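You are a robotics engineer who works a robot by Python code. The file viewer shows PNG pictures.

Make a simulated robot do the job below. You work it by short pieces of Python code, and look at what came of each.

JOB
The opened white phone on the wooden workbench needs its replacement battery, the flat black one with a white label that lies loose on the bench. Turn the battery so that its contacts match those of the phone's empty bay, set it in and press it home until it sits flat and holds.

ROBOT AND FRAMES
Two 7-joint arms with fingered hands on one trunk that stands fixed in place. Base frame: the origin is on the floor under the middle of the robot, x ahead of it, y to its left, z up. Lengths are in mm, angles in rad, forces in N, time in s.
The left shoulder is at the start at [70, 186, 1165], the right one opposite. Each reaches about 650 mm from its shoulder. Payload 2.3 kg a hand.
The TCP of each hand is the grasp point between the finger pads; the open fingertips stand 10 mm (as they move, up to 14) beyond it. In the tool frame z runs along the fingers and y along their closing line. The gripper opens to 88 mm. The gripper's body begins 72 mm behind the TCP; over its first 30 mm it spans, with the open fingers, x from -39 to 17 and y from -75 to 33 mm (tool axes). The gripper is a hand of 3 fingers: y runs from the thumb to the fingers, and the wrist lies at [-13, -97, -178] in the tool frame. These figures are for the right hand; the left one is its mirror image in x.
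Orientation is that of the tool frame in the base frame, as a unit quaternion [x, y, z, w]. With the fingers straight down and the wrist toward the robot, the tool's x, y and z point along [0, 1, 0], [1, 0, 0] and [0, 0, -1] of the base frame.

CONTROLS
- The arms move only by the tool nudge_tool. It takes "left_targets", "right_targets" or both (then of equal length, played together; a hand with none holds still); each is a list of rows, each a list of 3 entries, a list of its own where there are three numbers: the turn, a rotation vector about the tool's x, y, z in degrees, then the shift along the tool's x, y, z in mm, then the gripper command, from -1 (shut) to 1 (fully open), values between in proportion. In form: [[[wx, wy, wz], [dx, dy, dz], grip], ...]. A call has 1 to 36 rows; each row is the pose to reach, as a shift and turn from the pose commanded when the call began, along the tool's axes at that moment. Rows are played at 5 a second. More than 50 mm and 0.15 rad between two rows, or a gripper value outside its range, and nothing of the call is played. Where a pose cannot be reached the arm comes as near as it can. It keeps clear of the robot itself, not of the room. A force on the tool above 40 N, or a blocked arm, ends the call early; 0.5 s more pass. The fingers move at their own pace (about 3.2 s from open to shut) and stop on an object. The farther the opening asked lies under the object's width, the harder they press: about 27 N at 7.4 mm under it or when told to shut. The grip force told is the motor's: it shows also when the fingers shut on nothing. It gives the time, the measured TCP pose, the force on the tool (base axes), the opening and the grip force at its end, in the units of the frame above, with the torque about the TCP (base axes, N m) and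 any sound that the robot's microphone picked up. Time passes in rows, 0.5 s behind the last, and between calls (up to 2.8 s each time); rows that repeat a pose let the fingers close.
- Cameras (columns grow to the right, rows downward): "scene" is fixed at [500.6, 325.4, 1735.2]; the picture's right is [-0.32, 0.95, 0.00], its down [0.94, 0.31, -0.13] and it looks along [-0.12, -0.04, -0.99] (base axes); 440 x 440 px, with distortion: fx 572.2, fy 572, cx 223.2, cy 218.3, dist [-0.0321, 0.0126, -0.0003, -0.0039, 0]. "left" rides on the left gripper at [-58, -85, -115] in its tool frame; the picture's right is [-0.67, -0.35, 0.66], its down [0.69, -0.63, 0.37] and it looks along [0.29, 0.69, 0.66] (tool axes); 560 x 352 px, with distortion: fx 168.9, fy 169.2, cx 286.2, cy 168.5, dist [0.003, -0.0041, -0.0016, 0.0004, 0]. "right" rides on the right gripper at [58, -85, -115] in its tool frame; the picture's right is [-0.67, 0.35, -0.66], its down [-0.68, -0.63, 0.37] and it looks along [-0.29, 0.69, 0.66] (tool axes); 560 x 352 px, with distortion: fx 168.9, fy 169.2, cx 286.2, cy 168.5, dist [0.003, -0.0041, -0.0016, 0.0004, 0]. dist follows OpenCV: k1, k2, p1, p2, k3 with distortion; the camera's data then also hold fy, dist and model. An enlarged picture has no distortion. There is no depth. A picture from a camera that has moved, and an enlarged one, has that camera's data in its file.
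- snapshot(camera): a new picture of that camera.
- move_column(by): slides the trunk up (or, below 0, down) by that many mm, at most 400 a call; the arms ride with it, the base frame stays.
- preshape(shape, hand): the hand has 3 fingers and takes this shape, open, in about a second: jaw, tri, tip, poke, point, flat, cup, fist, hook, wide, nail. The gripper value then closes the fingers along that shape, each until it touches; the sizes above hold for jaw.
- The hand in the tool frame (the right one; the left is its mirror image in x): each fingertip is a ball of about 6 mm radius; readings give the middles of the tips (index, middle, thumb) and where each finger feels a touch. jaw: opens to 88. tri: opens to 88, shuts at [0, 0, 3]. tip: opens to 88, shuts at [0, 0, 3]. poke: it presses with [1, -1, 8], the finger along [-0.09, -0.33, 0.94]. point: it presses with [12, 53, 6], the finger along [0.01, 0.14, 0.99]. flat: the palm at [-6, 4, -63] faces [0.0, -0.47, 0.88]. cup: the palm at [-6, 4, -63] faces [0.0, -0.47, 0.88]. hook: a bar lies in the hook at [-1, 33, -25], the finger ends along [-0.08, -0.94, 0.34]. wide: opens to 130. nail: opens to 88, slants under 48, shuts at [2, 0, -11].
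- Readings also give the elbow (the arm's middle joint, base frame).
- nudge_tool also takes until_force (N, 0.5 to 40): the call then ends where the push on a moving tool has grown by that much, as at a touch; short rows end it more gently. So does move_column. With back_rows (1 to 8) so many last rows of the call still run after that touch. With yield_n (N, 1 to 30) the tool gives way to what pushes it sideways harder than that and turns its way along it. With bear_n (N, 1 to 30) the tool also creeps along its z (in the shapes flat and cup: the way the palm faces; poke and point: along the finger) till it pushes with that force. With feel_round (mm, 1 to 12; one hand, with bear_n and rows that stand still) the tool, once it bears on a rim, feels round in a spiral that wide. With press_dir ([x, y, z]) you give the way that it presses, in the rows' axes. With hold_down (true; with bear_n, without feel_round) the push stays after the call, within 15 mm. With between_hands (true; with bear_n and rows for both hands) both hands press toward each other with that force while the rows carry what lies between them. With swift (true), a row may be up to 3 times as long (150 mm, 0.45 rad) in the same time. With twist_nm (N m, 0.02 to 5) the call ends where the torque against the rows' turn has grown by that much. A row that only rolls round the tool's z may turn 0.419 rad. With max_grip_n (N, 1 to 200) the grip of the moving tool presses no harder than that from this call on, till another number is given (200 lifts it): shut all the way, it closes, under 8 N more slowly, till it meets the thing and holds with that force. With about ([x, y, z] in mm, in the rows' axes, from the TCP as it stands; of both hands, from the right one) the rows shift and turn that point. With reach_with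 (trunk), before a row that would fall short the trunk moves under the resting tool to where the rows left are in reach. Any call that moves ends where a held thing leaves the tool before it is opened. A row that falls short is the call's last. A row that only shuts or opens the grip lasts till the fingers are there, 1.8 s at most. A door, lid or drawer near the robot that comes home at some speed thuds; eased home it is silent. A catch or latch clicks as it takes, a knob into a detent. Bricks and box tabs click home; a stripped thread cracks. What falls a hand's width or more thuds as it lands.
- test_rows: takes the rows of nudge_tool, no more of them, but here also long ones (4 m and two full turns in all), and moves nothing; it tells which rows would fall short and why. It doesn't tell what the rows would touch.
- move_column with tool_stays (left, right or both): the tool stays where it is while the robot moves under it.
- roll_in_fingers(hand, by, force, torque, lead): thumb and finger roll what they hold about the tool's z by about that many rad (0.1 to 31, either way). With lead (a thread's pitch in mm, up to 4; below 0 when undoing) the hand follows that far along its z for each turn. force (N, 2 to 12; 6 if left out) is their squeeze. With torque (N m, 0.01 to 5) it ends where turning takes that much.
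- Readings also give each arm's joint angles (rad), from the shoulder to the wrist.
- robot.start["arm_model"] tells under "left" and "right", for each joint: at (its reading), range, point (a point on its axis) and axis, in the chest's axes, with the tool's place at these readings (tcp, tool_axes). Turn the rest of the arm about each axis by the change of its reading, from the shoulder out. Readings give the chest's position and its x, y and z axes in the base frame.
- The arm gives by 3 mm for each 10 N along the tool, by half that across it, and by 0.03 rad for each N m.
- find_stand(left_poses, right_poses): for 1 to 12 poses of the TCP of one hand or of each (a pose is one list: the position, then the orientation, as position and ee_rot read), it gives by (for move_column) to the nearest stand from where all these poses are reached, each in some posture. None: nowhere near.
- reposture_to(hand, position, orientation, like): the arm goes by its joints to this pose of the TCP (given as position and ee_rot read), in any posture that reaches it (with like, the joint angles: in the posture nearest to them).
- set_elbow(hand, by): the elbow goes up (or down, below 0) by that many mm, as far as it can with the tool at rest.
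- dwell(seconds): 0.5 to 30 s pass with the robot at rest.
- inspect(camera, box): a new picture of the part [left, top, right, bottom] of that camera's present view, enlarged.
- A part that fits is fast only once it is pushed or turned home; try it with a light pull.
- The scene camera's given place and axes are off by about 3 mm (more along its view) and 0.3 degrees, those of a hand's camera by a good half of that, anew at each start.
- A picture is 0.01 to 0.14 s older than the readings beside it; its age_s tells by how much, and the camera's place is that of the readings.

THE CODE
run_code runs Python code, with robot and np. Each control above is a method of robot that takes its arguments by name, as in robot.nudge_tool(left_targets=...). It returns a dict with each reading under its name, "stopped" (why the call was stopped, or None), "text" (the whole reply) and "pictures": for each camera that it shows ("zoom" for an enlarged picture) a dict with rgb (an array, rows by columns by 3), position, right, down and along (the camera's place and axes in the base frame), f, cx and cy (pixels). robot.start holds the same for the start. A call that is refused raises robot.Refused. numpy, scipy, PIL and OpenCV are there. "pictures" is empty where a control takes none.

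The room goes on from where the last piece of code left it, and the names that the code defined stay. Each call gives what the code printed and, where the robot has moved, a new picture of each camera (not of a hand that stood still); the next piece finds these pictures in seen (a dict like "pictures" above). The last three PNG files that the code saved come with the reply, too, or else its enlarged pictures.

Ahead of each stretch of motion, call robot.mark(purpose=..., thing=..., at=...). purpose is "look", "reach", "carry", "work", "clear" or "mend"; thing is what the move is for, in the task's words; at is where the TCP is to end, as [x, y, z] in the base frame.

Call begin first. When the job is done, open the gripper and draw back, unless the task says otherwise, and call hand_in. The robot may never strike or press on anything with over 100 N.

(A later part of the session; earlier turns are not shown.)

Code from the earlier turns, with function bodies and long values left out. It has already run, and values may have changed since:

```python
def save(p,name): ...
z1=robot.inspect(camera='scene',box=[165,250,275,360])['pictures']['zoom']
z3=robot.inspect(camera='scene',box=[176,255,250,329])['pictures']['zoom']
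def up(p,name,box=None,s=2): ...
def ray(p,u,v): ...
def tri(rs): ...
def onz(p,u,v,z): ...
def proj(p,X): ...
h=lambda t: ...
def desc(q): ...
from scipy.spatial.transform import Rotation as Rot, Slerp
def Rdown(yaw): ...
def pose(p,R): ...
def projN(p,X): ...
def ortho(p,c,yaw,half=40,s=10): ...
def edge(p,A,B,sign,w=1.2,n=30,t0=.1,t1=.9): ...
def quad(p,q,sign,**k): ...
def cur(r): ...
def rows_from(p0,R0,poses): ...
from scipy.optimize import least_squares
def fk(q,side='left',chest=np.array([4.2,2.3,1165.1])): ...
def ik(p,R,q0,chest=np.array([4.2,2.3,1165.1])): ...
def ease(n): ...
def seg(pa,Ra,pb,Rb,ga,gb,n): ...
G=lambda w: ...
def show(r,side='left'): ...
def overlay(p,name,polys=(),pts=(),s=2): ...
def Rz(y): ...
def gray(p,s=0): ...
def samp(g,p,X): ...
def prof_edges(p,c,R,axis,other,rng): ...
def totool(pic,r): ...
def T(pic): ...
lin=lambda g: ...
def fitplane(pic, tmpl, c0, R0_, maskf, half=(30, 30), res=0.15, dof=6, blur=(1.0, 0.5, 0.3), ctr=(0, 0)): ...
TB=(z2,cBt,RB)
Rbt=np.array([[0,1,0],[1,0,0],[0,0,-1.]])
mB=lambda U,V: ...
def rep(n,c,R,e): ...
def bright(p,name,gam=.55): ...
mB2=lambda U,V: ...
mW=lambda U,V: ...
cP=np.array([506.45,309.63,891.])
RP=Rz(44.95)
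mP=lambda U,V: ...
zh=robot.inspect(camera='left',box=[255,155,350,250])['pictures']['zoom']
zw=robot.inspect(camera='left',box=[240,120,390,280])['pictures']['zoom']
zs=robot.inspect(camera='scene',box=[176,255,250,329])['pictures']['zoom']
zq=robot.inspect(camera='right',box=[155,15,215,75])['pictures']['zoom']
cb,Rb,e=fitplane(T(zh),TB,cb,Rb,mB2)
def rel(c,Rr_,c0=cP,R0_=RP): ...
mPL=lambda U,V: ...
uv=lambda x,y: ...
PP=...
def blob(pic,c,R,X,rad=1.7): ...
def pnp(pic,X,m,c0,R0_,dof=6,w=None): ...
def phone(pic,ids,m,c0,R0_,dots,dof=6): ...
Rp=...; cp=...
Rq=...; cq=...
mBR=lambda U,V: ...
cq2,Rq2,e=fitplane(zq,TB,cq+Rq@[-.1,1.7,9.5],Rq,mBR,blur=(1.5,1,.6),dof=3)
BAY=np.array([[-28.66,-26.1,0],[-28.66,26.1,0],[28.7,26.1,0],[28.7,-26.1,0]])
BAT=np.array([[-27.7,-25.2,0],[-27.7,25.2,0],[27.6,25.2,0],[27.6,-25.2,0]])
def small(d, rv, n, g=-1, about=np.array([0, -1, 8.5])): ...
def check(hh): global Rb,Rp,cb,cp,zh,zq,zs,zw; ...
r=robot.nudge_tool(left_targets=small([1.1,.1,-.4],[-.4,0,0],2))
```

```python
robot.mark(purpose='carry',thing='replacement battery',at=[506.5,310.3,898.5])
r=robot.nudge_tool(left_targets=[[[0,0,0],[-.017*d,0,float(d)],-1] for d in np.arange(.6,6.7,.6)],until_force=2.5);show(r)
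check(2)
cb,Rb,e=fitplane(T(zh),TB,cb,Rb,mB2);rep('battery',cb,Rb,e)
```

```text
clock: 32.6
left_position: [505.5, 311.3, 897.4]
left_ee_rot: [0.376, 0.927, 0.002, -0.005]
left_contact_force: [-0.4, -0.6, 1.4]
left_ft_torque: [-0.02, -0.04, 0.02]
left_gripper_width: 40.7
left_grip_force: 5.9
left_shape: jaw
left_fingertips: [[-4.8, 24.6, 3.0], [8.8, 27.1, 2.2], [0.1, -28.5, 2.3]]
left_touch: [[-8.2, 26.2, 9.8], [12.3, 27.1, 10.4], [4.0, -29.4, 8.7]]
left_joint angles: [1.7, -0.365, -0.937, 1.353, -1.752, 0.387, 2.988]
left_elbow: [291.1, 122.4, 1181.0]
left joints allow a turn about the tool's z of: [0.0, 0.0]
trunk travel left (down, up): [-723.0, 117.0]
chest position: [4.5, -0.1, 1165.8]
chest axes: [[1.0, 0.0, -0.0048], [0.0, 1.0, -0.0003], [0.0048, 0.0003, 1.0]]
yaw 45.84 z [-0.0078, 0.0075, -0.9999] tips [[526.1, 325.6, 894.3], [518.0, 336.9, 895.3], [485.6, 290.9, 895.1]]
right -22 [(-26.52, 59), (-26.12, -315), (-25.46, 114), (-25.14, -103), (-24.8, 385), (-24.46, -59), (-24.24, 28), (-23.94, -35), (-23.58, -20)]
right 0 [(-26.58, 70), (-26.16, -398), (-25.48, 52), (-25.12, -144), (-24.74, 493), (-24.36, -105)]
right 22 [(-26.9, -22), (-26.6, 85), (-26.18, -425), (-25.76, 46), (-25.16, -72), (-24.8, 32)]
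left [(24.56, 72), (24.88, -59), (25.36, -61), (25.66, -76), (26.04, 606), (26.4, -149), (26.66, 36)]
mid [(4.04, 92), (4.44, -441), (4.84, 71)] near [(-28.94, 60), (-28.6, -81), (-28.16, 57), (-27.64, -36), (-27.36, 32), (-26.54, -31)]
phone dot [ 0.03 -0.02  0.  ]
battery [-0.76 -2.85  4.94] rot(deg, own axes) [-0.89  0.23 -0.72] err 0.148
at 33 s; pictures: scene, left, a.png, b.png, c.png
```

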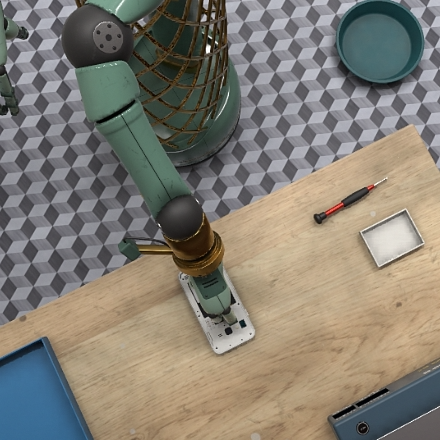

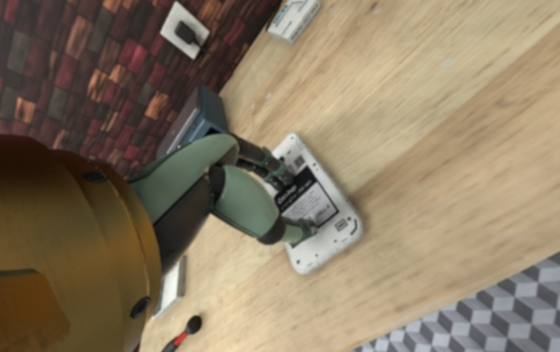

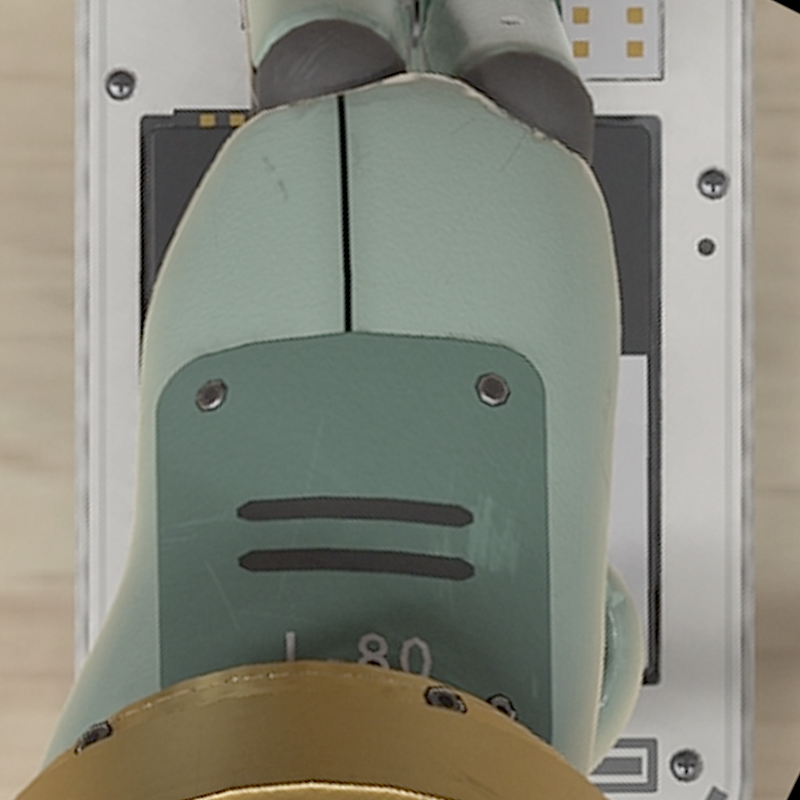

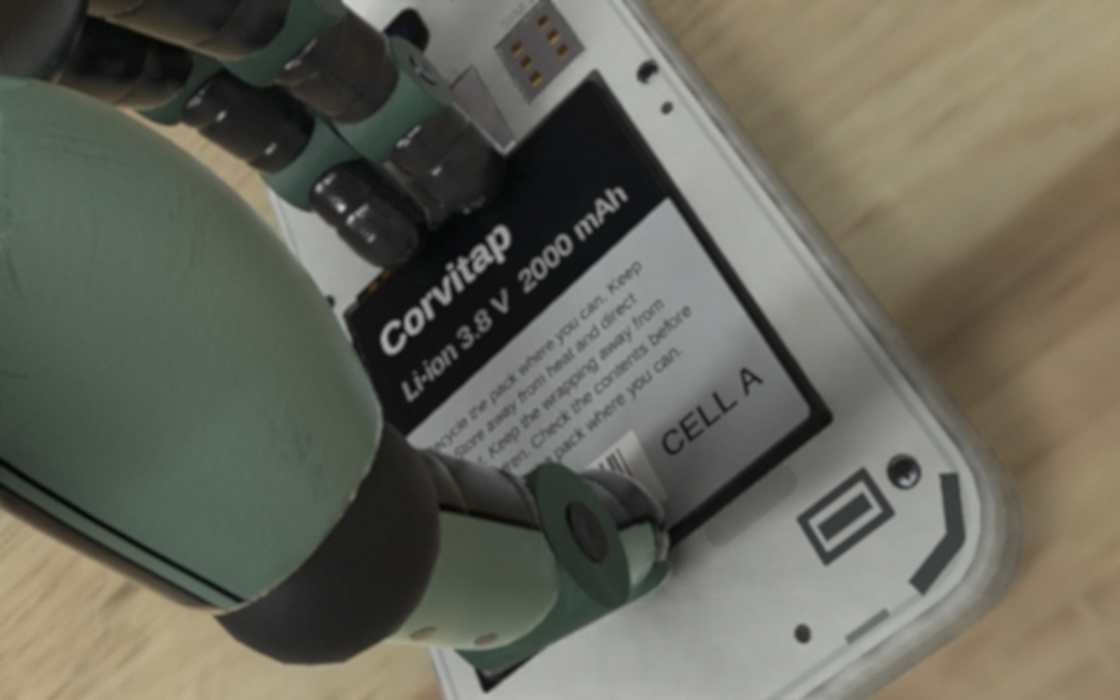

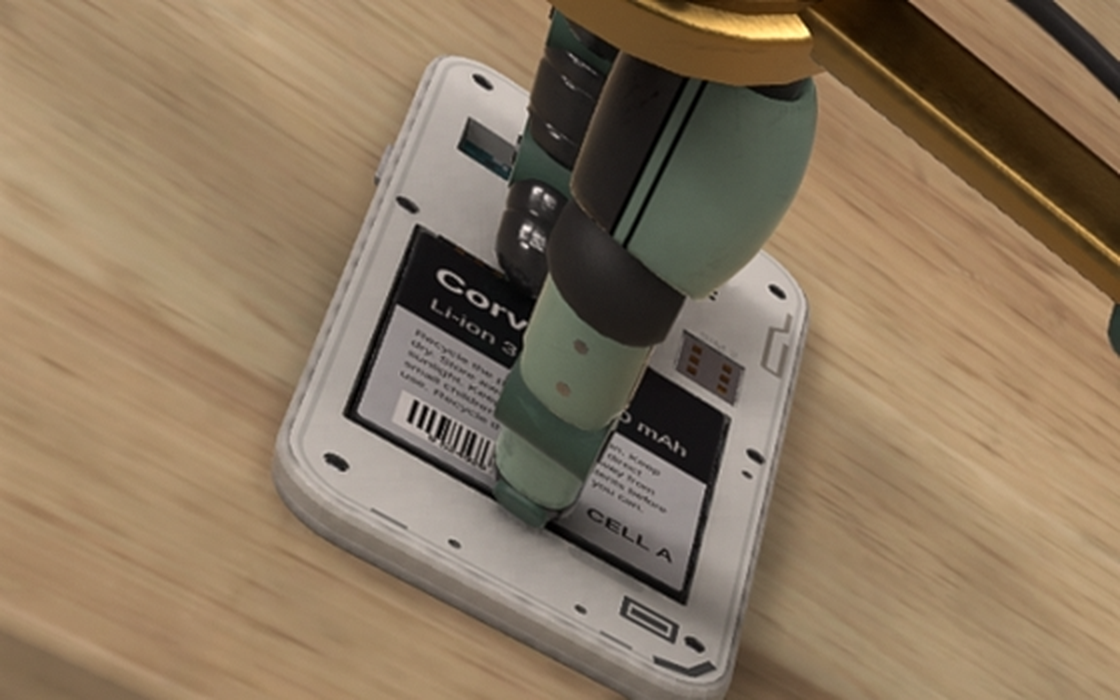

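```python
def phone2(pic,c,Rr_,dots=[4,5,6,8,9]):
    for rad in (2.5,1.7):
        m2=np.array([projN(pic,c+Rr_@blob(pic,c,Rr_,PP[i],rad)) for i in dots]);c,Rr_,e=pnp(pic,PP[dots],m2,c,Rr_)
    return c,Rr_,e
c_,R_,e=pnp(T(zh),np.vstack([PP[[1,2,5,6]],BAY[[0,1,3]]]),np.array([h(t) for t in [(903,470),(648,72),(803,633),(667,107),(833,419),(485,693),(597,68)]]),np.array([-1,-3,5.]),Rp);rep('bay rough',c_,R_,e)
cp,Rp,e=phone2(T(zw),c_,R_,[4,5,6,8]);rep('bay',cp,Rp,e)
print(rel(cb,Rb,cp,Rp))
zq_set=zq
zq2=robot.inspect(camera='right',box=[165,35,205,70])['pictures']['zoom'];bright(zq2,'a.png',.7)
zf=robot.inspect(camera='left',box=[258,155,300,195])['pictures']['zoom']
zg=robot.inspect(camera='left',box=[290,205,345,255])['pictures']['zoom']
bright(zf,'b.png');bright(zg,'c.png')
```

```text
bay rough [-0.72 -2.51  6.31] rot(deg, own axes) [-0.64  0.17 -1.02] err 0.517
bay [-0.76 -2.8   5.56] rot(deg, own axes) [-0.31 -0.12 -0.9 ] err 0.002
(array([-0.05, -0.01,  0.62]), array([-0.58,  0.35,  0.18]))
at 33 s; pictures: a.png, b.png, c.png
```

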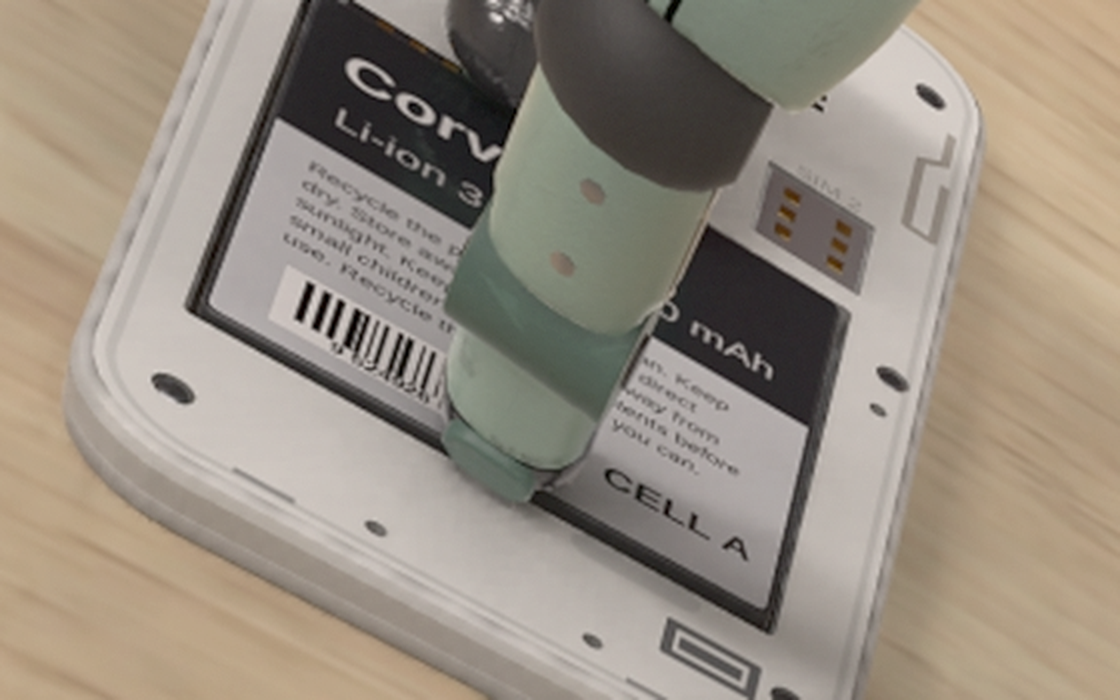

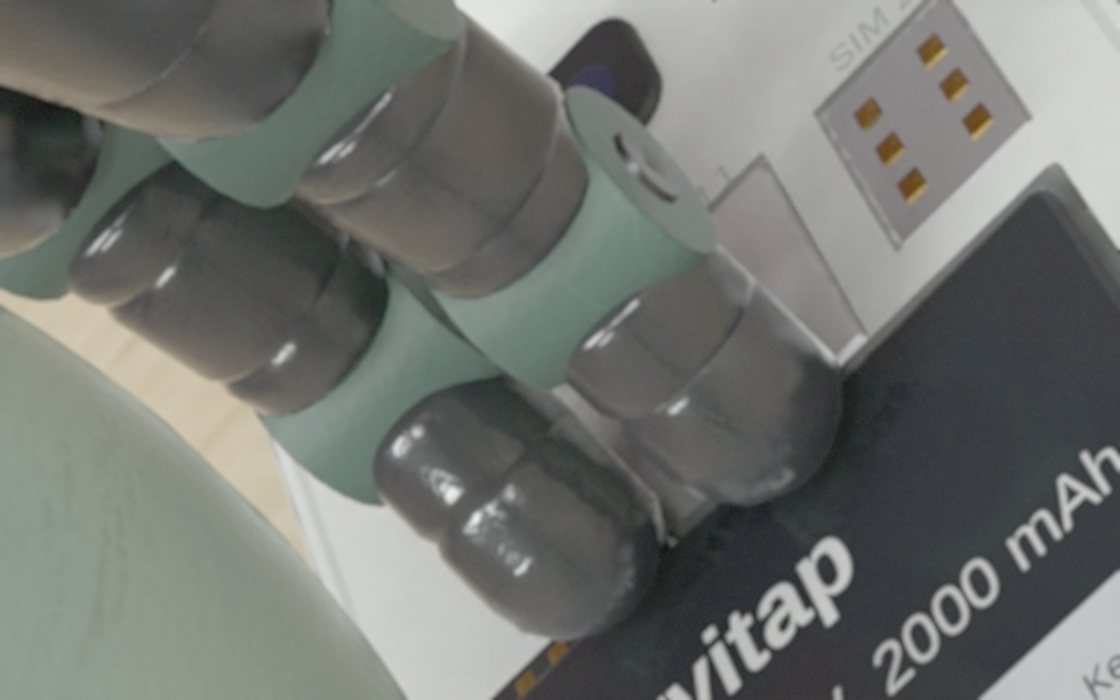

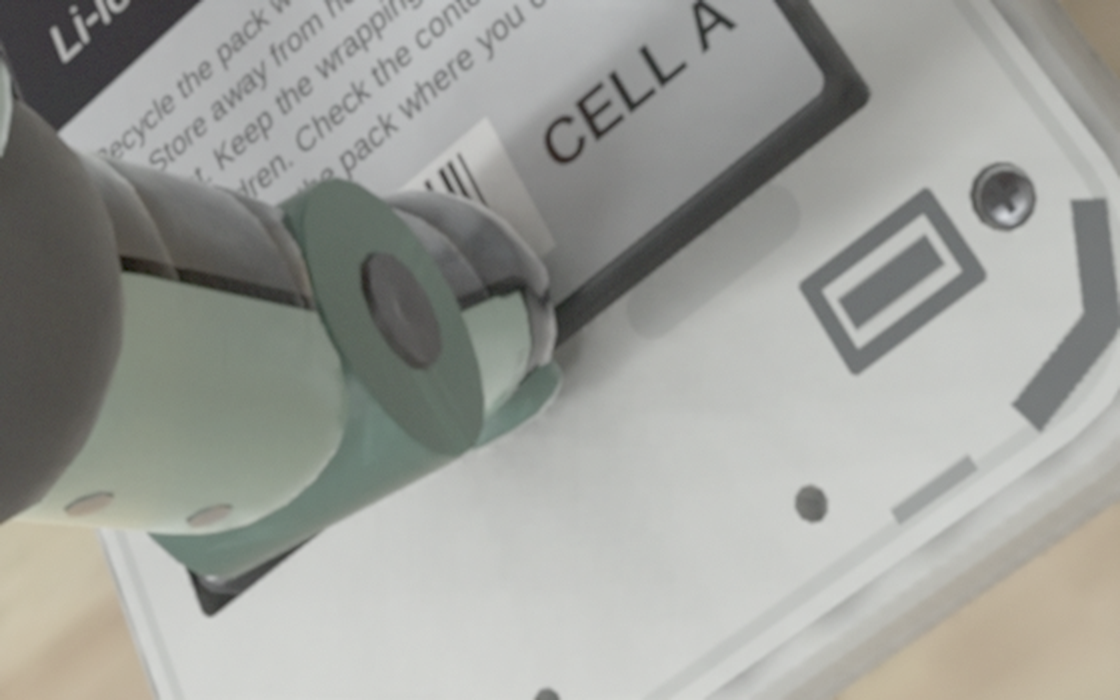

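```python
robot.mark(purpose='reach',thing='replacement battery',at=[505.5,311.3,903])
rows=[[[0,0,0],[0,0,-d],G(w)] for d,w in [(.3,45),(.8,45),(2.5,45),(5,45),(6.5,38),(7,30),(7,22),(6.5,18),(6,18)]]
r=robot.nudge_tool(left_targets=rows,max_grip_n=10);show(r)
check(.5)
```

```text
clock: 36.6
left_position: [506.9, 311.6, 902.7]
left_ee_rot: [0.376, 0.927, 0.002, -0.005]
left_contact_force: [0.1, 1.3, -0.8]
left_ft_torque: [0.01, -0.01, -0.01]
left_gripper_width: 16.6
left_grip_force: 0.0
left_shape: jaw
left_fingertips: [[-4.8, 14.3, 2.8], [8.8, 14.4, 2.8], [0.2, -13.6, 1.6]]
left_joint angles: [1.716, -0.372, -0.935, 1.368, -1.749, 0.393, 2.978]
left_elbow: [289.0, 119.5, 1183.9]
left joints allow a turn about the tool's z of: [0.0, 0.0]
trunk travel left (down, up): [-723.0, 117.0]
chest position: [4.9, 0.2, 1165.7]
chest axes: [[1.0, 0.0, -0.0052], [0.0, 1.0, -0.0006], [0.0052, 0.0006, 1.0]]
yaw 45.84 z [-0.0078, 0.0075, -0.9999] tips [[520.3, 318.5, 899.8], [510.6, 328.1, 900.0], [497.3, 302.0, 901.1]]
right -22 [(-26.76, 85), (-26.36, -458), (-25.94, 139), (-25.66, -114), (-25.3, 448), (-24.94, -100), (-24.6, 24), (-24.08, -51), (-23.58, -26)]
right 0 [(-26.72, 82), (-26.32, -432), (-25.88, 43), (-25.28, -120), (-24.9, 466), (-24.52, -92)]
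right 22 [(-26.68, 55), (-26.26, -306), (-25.78, 22), (-24.96, -90), (-24.6, 31)]
left [(24.84, 80), (25.16, -44), (25.66, -158), (26.06, 569), (26.42, -133), (26.68, 32)]
mid [(5.2, 92), (5.58, -433), (5.98, 68)] near [(-27.68, 39), (-27.34, -216), (-26.92, 94)]
phone dot [ 1.43 -0.02  0.  ]
at 37 s; pictures: scene, left, a.png, b.png, c.png
```

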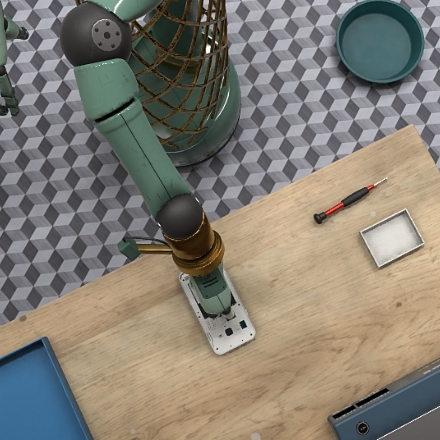

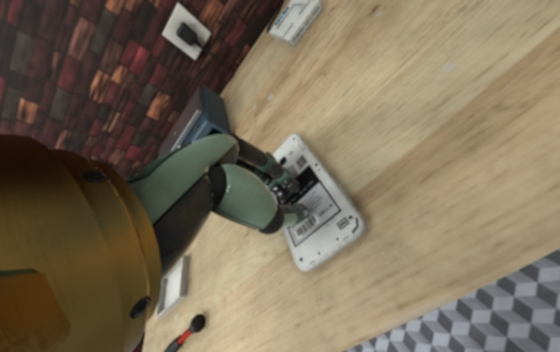

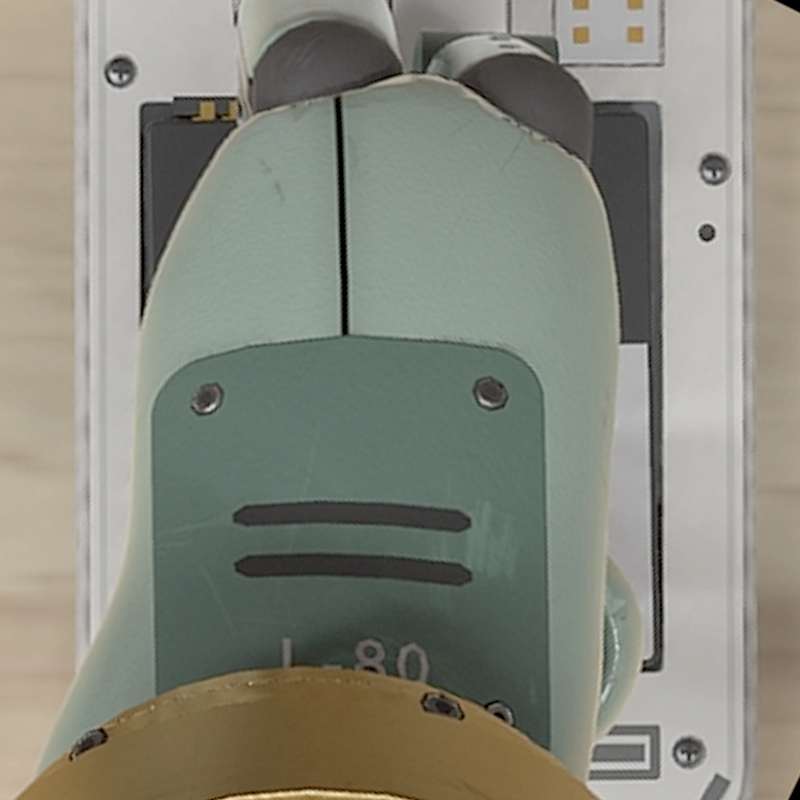

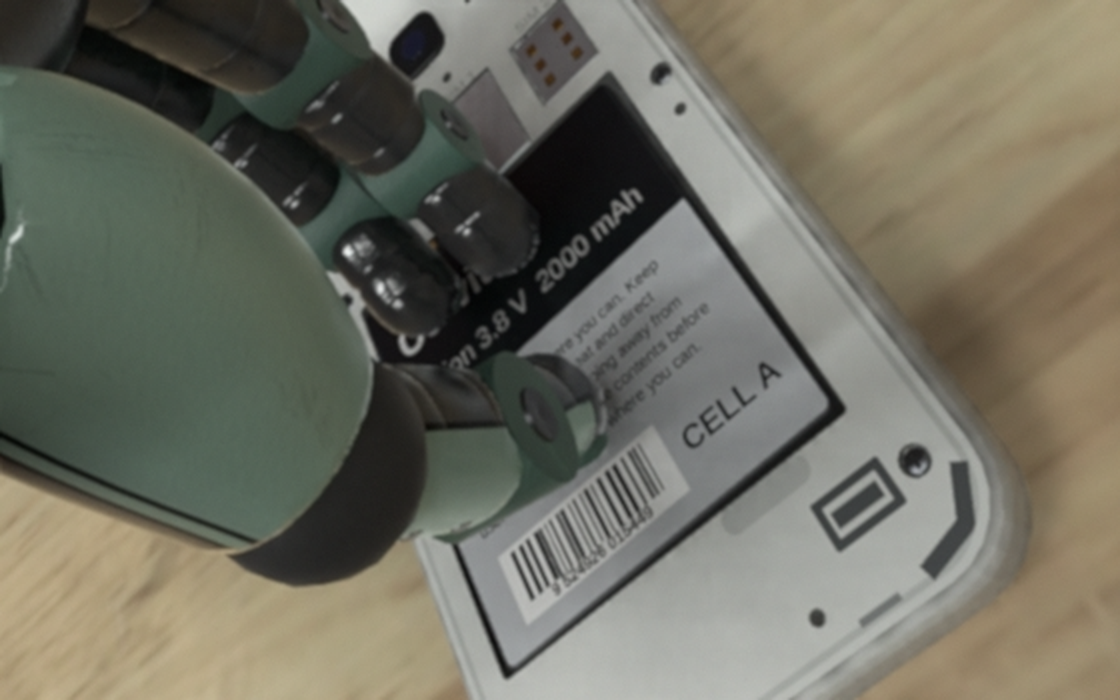

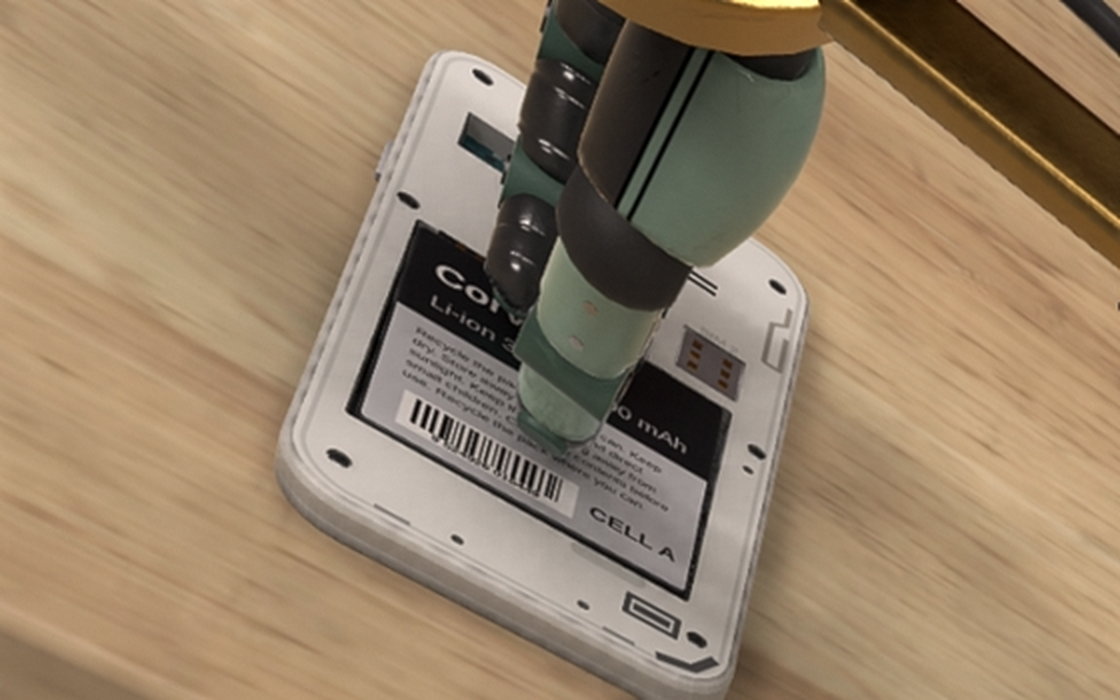

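```python
mB3=lambda U,V:(U>-26.8)&(U<15)&(V>-24.4)&(V<np.where(U<-14,22,-10))
def height(dz):
    global cb,Rb,cp,Rp
    cb,Rb,e=fitplane(T(zh),TB,cb+dz,Rb,mB3,blur=(1.5,1,.5,.3));rep('battery',cb,Rb,e)
    cp,Rp,e=phone2(T(zw),cb,Rp,[4,5,6,8]);rep('bay',cp,Rp,e);print(rel(cb,Rb,cp,Rp))
height(np.array([0,1.2,6]));zq_before=zq;zs_before=zs
robot.mark(purpose='work',thing='replacement battery',at=[507,311.5,896])
g=G(18)
r=robot.nudge_tool(left_targets=[[[0,0,0],[0,0,d],g] for d in (2.5,5,6.5,8,9.3,10.5,11.3,11.3,11.3)]);show(r)
check(0);height(np.array([0,0,-6]))
```

```text
battery [-1.13 -1.7   9.21] rot(deg, own axes) [-0.29  0.15  0.32] err 0.213
bay [-1.18 -1.1   9.76] rot(deg, own axes) [-0.3  -0.12 -0.74] err 0.027
(array([-0.59,  0.03,  0.55]), array([0.01, 0.26, 1.06]))
clock: 38.8
left_position: [505.6, 308.5, 896.2]
left_ee_rot: [0.377, 0.926, 0.004, -0.003]
left_contact_force: [0.8, 0.4, 11.8]
left_mean force: [-0.13, -0.37, 13.68]
left_ft_torque: [0.02, -0.08, 0.0]
left_gripper_width: 18.2
left_grip_force: 6.5
left_shape: jaw
left_fingertips: [[-4.3, 10.5, 3.0], [9.2, 13.5, 1.7], [-0.6, -8.5, -0.1]]
left_touch: [[-7.7, 11.5, 7.8], [6.1, 11.3, 8.9], [-3.5, -10.5, 7.7]]
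left_joint angles: [1.681, -0.358, -0.944, 1.328, -1.754, 0.386, 3.004]
left_elbow: [291.4, 123.7, 1176.8]
left joints allow a turn about the tool's z of: [0.0, 0.0]
trunk travel left (down, up): [-723.0, 117.0]
chest position: [1.4, -2.5, 1166.5]
chest axes: [[1.0, 0.0, -0.0011], [0.0, 1.0, 0.0022], [0.0011, -0.0022, 1.0]]
heard: snap
yaw 45.69 z [-0.0025, 0.0097, -0.9999] tips [[516.0, 313.0, 893.2], [508.4, 324.6, 894.6], [500.1, 302.0, 896.3]]
right -22 [(-26.76, 73), (-26.36, -410), (-25.9, 94), (-25.6, -87), (-25.24, 408), (-24.88, -86), (-23.26, -22), (-22.58, -47)]
right 0 [(-26.72, 79), (-26.32, -411), (-25.9, 40), (-25.24, -119), (-24.84, 450), (-24.46, -87), (-22.38, -87)]
right 22 [(-26.68, 55), (-26.26, -296), (-25.8, 22), (-25.3, 24), (-24.92, -118), (-24.56, 43)]
left [(24.86, 77), (25.22, -91), (25.7, -108), (26.08, 583), (26.42, -138), (26.7, 29)]
mid [(5.48, 81), (5.86, -335), (6.26, 45)] near []
phone dot [ 1.4  -0.03  0.  ]
battery [-0.24  0.66  4.68] rot(deg, own axes) [-0.24  0.41  0.21] err 0.337
bay [-0.27  0.93  4.08] rot(deg, own axes) [-0.11  0.21 -0.64] err 0.016
(array([-0.27,  0.03, -0.6 ]), array([-0.14,  0.21,  0.85]))
at 39 s; pictures: scene, left, a.png, b.png, c.png
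```

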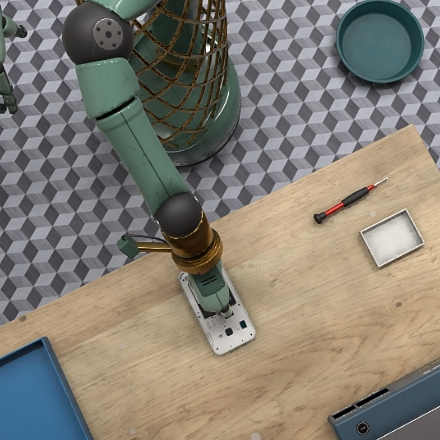

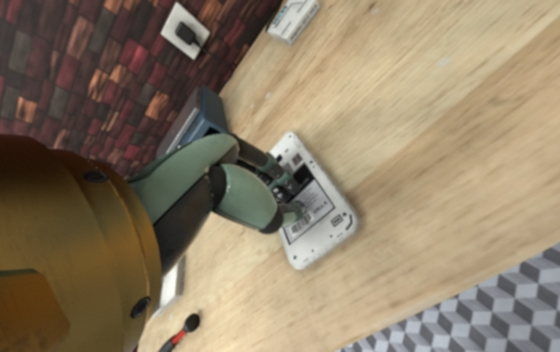

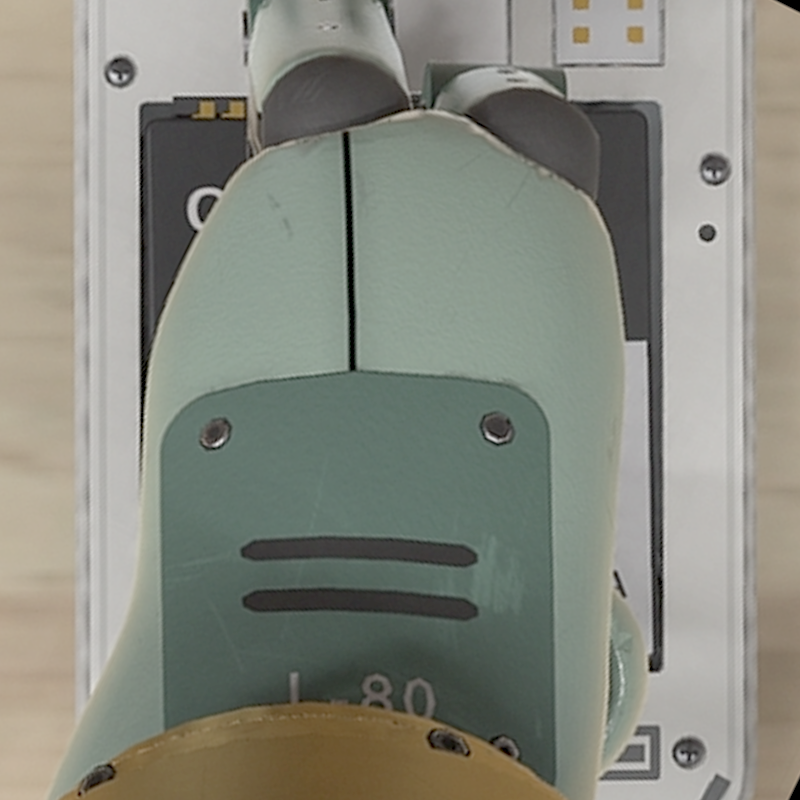

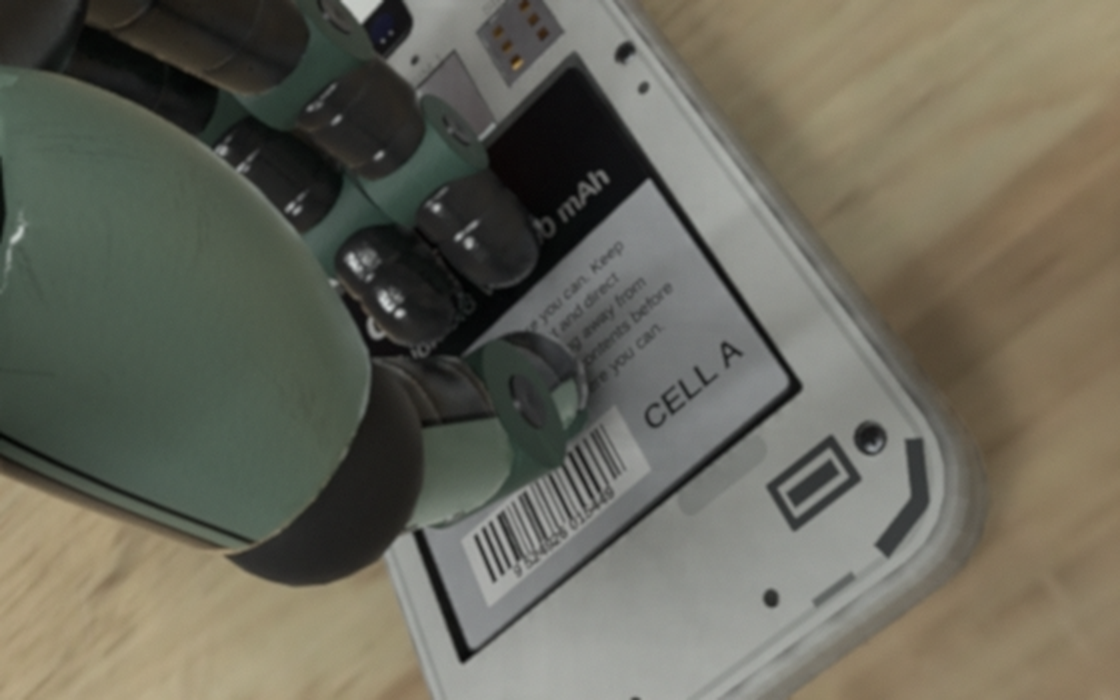

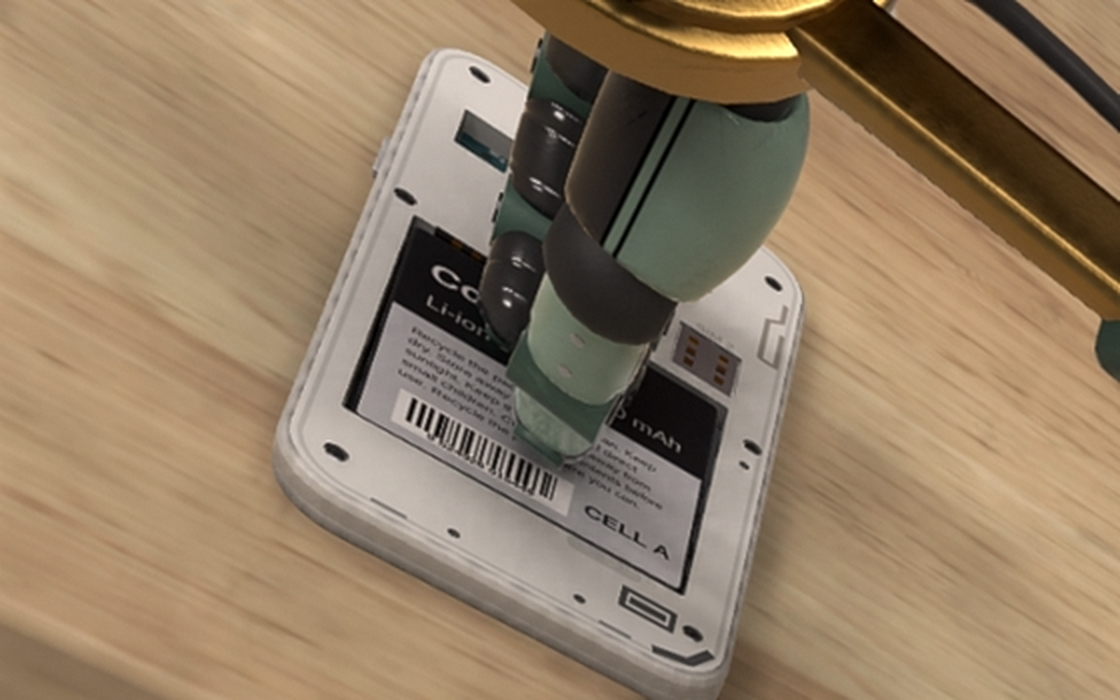

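```python
p,R=cur(r);p=p+R@[0,0,4.5]
pe=np.array([420,315,1000.]);Re=Rdown(30)
poses=[(p+[0,0,3],R,g),(p+[0,0,9],R,g)]
n=11;rv=Rot.from_matrix(R.T@Re).as_rotvec()
for i,s in enumerate(ease(n)):
    t=(i+1)/n;q=p+(pe-p)*s;q[2]=p[2]+9+(pe[2]-p[2]-9)*np.sin(t*np.pi/2)
    poses.append((q,R@Rot.from_rotvec(rv*s).as_matrix(),min(1,g+(1-g)*t*1.3)))
rows=rows_from(p,R,poses);t=robot.test_rows(left_targets=rows)['text'];print(t)
if t.startswith('every row'):
    robot.mark(purpose='clear',thing='replacement battery',at=pe.tolist())
    r=robot.nudge_tool(left_targets=rows,max_grip_n=200);show(r)
zq_press=zq
zs=robot.inspect(camera='scene',box=[176,255,250,329])['pictures']['zoom']
zq=robot.inspect(camera='right',box=[155,15,215,75])['pictures']['zoom']
pl=robot.snapshot(camera='left')['pictures']['left'];m=proj(pl,cP)
zl=robot.inspect(camera='left',box=[int(m[0]-40),int(m[1]-28),int(m[0]+40),int(m[1]+28)])['pictures']['zoom']
save(ortho(zs,cP,44.95),'a.png');up(zq,'b.png');up(zl,'c.png')
```

```text
every row is in reach
left fingertips at the last pose, as now bent (base frame): [[433.0, 319.0, 997.0], [428.0, 332.0, 997.0], [414.0, 314.0, 999.0]]
clock: 42.3
left_position: [421.7, 317.4, 999.5]
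left_ee_rot: [0.499, 0.867, -0.001, -0.001]
left_contact_force: [0.6, 0.8, -0.3]
left_ft_torque: [-0.01, 0.03, -0.03]
left_gripper_width: 82.3
left_grip_force: 0.1
left_shape: jaw
left_fingertips: [[-4.9, 48.0, 3.3], [9.4, 49.0, 4.1], [-0.1, -50.2, 1.3]]
left_joint angles: [2.419, -0.209, -0.611, 2.021, -1.246, 0.353, 1.672]
left_elbow: [235.6, 151.3, 1322.6]
left joints allow a turn about the tool's z of: [2.269, -2.094]
trunk travel left (down, up): [-723.0, 117.0]
chest position: [5.2, 0.5, 1166.0]
chest axes: [[1.0, 0.0, -0.0044], [0.0, 1.0, -0.0009], [0.0044, 0.0009, 1.0]]
yaw 30.16 z [-0.0027, -0.0007, -1.0] tips [[465.7, 337.3, 996.1], [459.3, 350.1, 995.3], [378.3, 292.1, 998.3]]
at 42 s; pictures: scene, left, a.png, b.png, c.png
```

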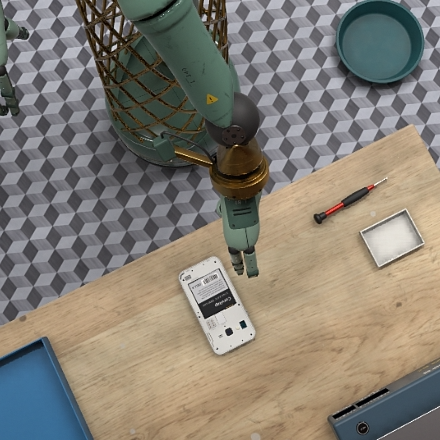

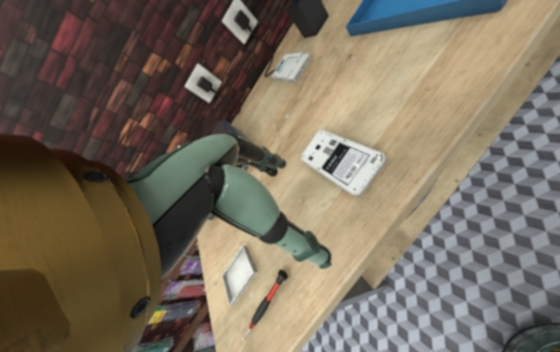

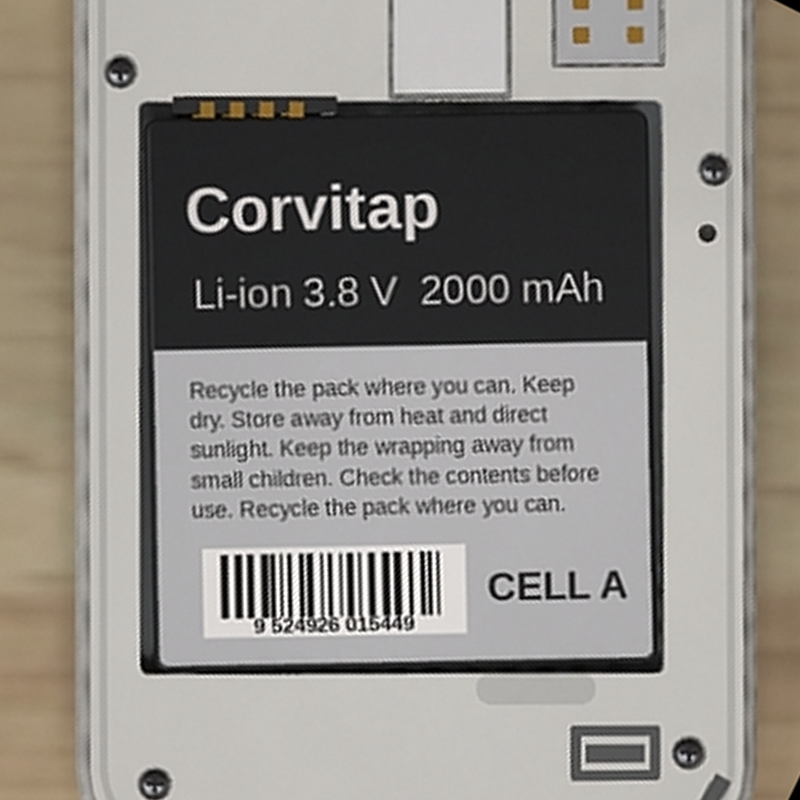

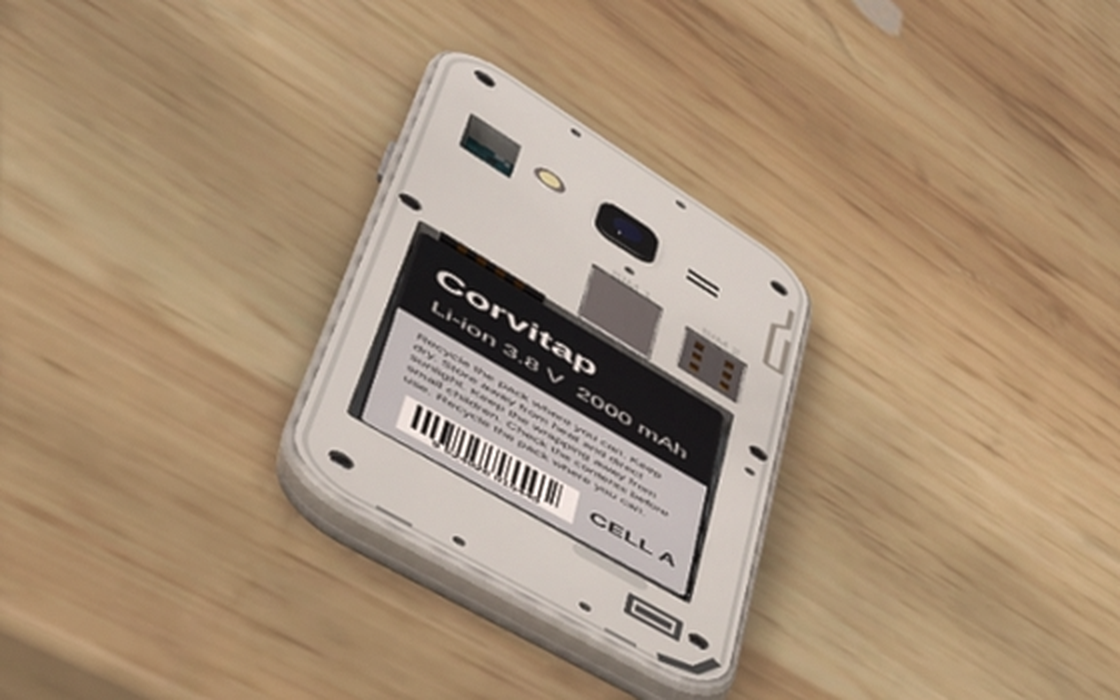

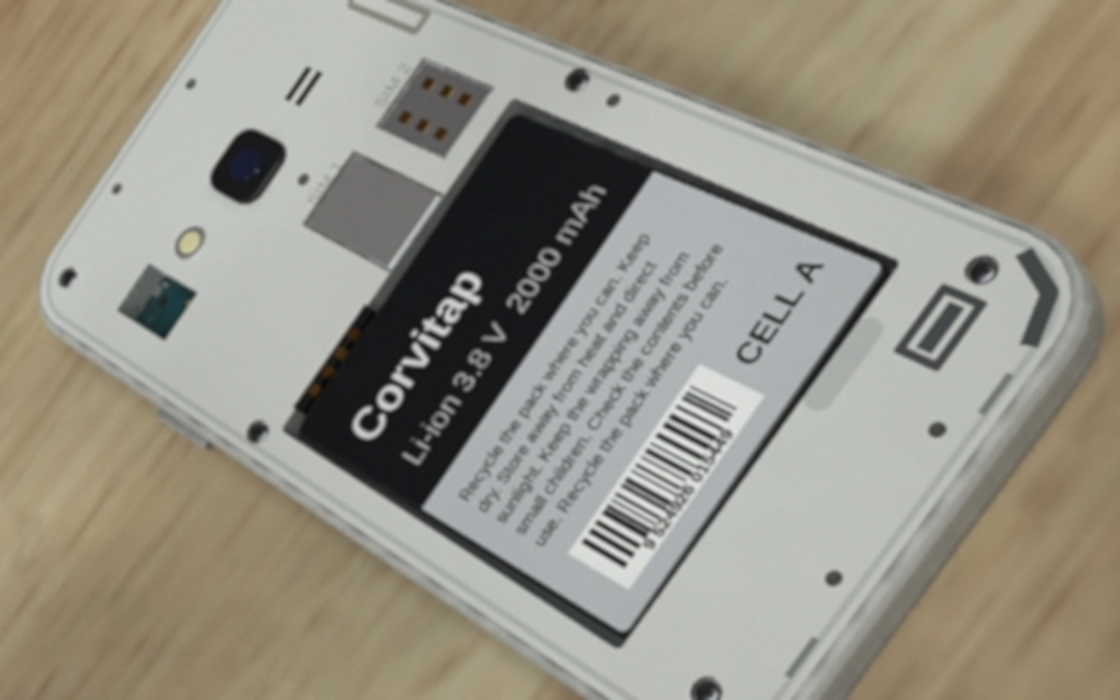

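```python
ids=[0,1,2,4,5,6,8,10,9];m=np.array([h(t) for t in [(706,690),(982,269),(578,79),(834,578),(937,430),(613,100),(191,84),(117,188),(303,179)]])
c_,R_,e=pnp(zl,PP[ids],m,cP,RP);c_,R_,e=phone2(zl,c_,R_,[4,5,6,8,9,10])
c2,R2,e2=fitplane(zl,TB,c_,R_@Rz(1),lambda U,V:(abs(U)<26)&(abs(V)<24));print('battery rel rim',rel(c2,R2,c_,R_),e,e2)
for n,z_ in (('before press',zq_before),('pressed',zq_press),('now',zq)):
    c,Rr_=cq+Rq@[1.4,0,0],Rq
    for rad in (3,2,1.7):
        dots=[4,5,6];m2=np.array([projN(z_,c+Rr_@blob(z_,c,Rr_,PP[i],rad if i!=6 else 1.9)) for i in dots]);c,Rr_,e=pnp(z_,PP[dots],m2,c,Rr_,4)
    print(n,prof_edges(z_,c,Rr_,0,np.arange(-23,-17,.3),(0,9)))
```

```text
battery rel rim (array([-0.11, -0.08, -0.65]), array([-0.05, -0.1 ,  0.89])) 0.030284883206614273 0.08378154380212088
before press [(4.24, 25), (5.3, -156)]
pressed [(2.94, 24), (4.0, -151), (8.0, 28)]
now [(2.98, 26), (4.04, -192), (5.2, 21), (8.08, 44)]
at 42 s; pictures: none, as the robot has not moved
```

Request:
hand_in()

```text
Handed in.
```

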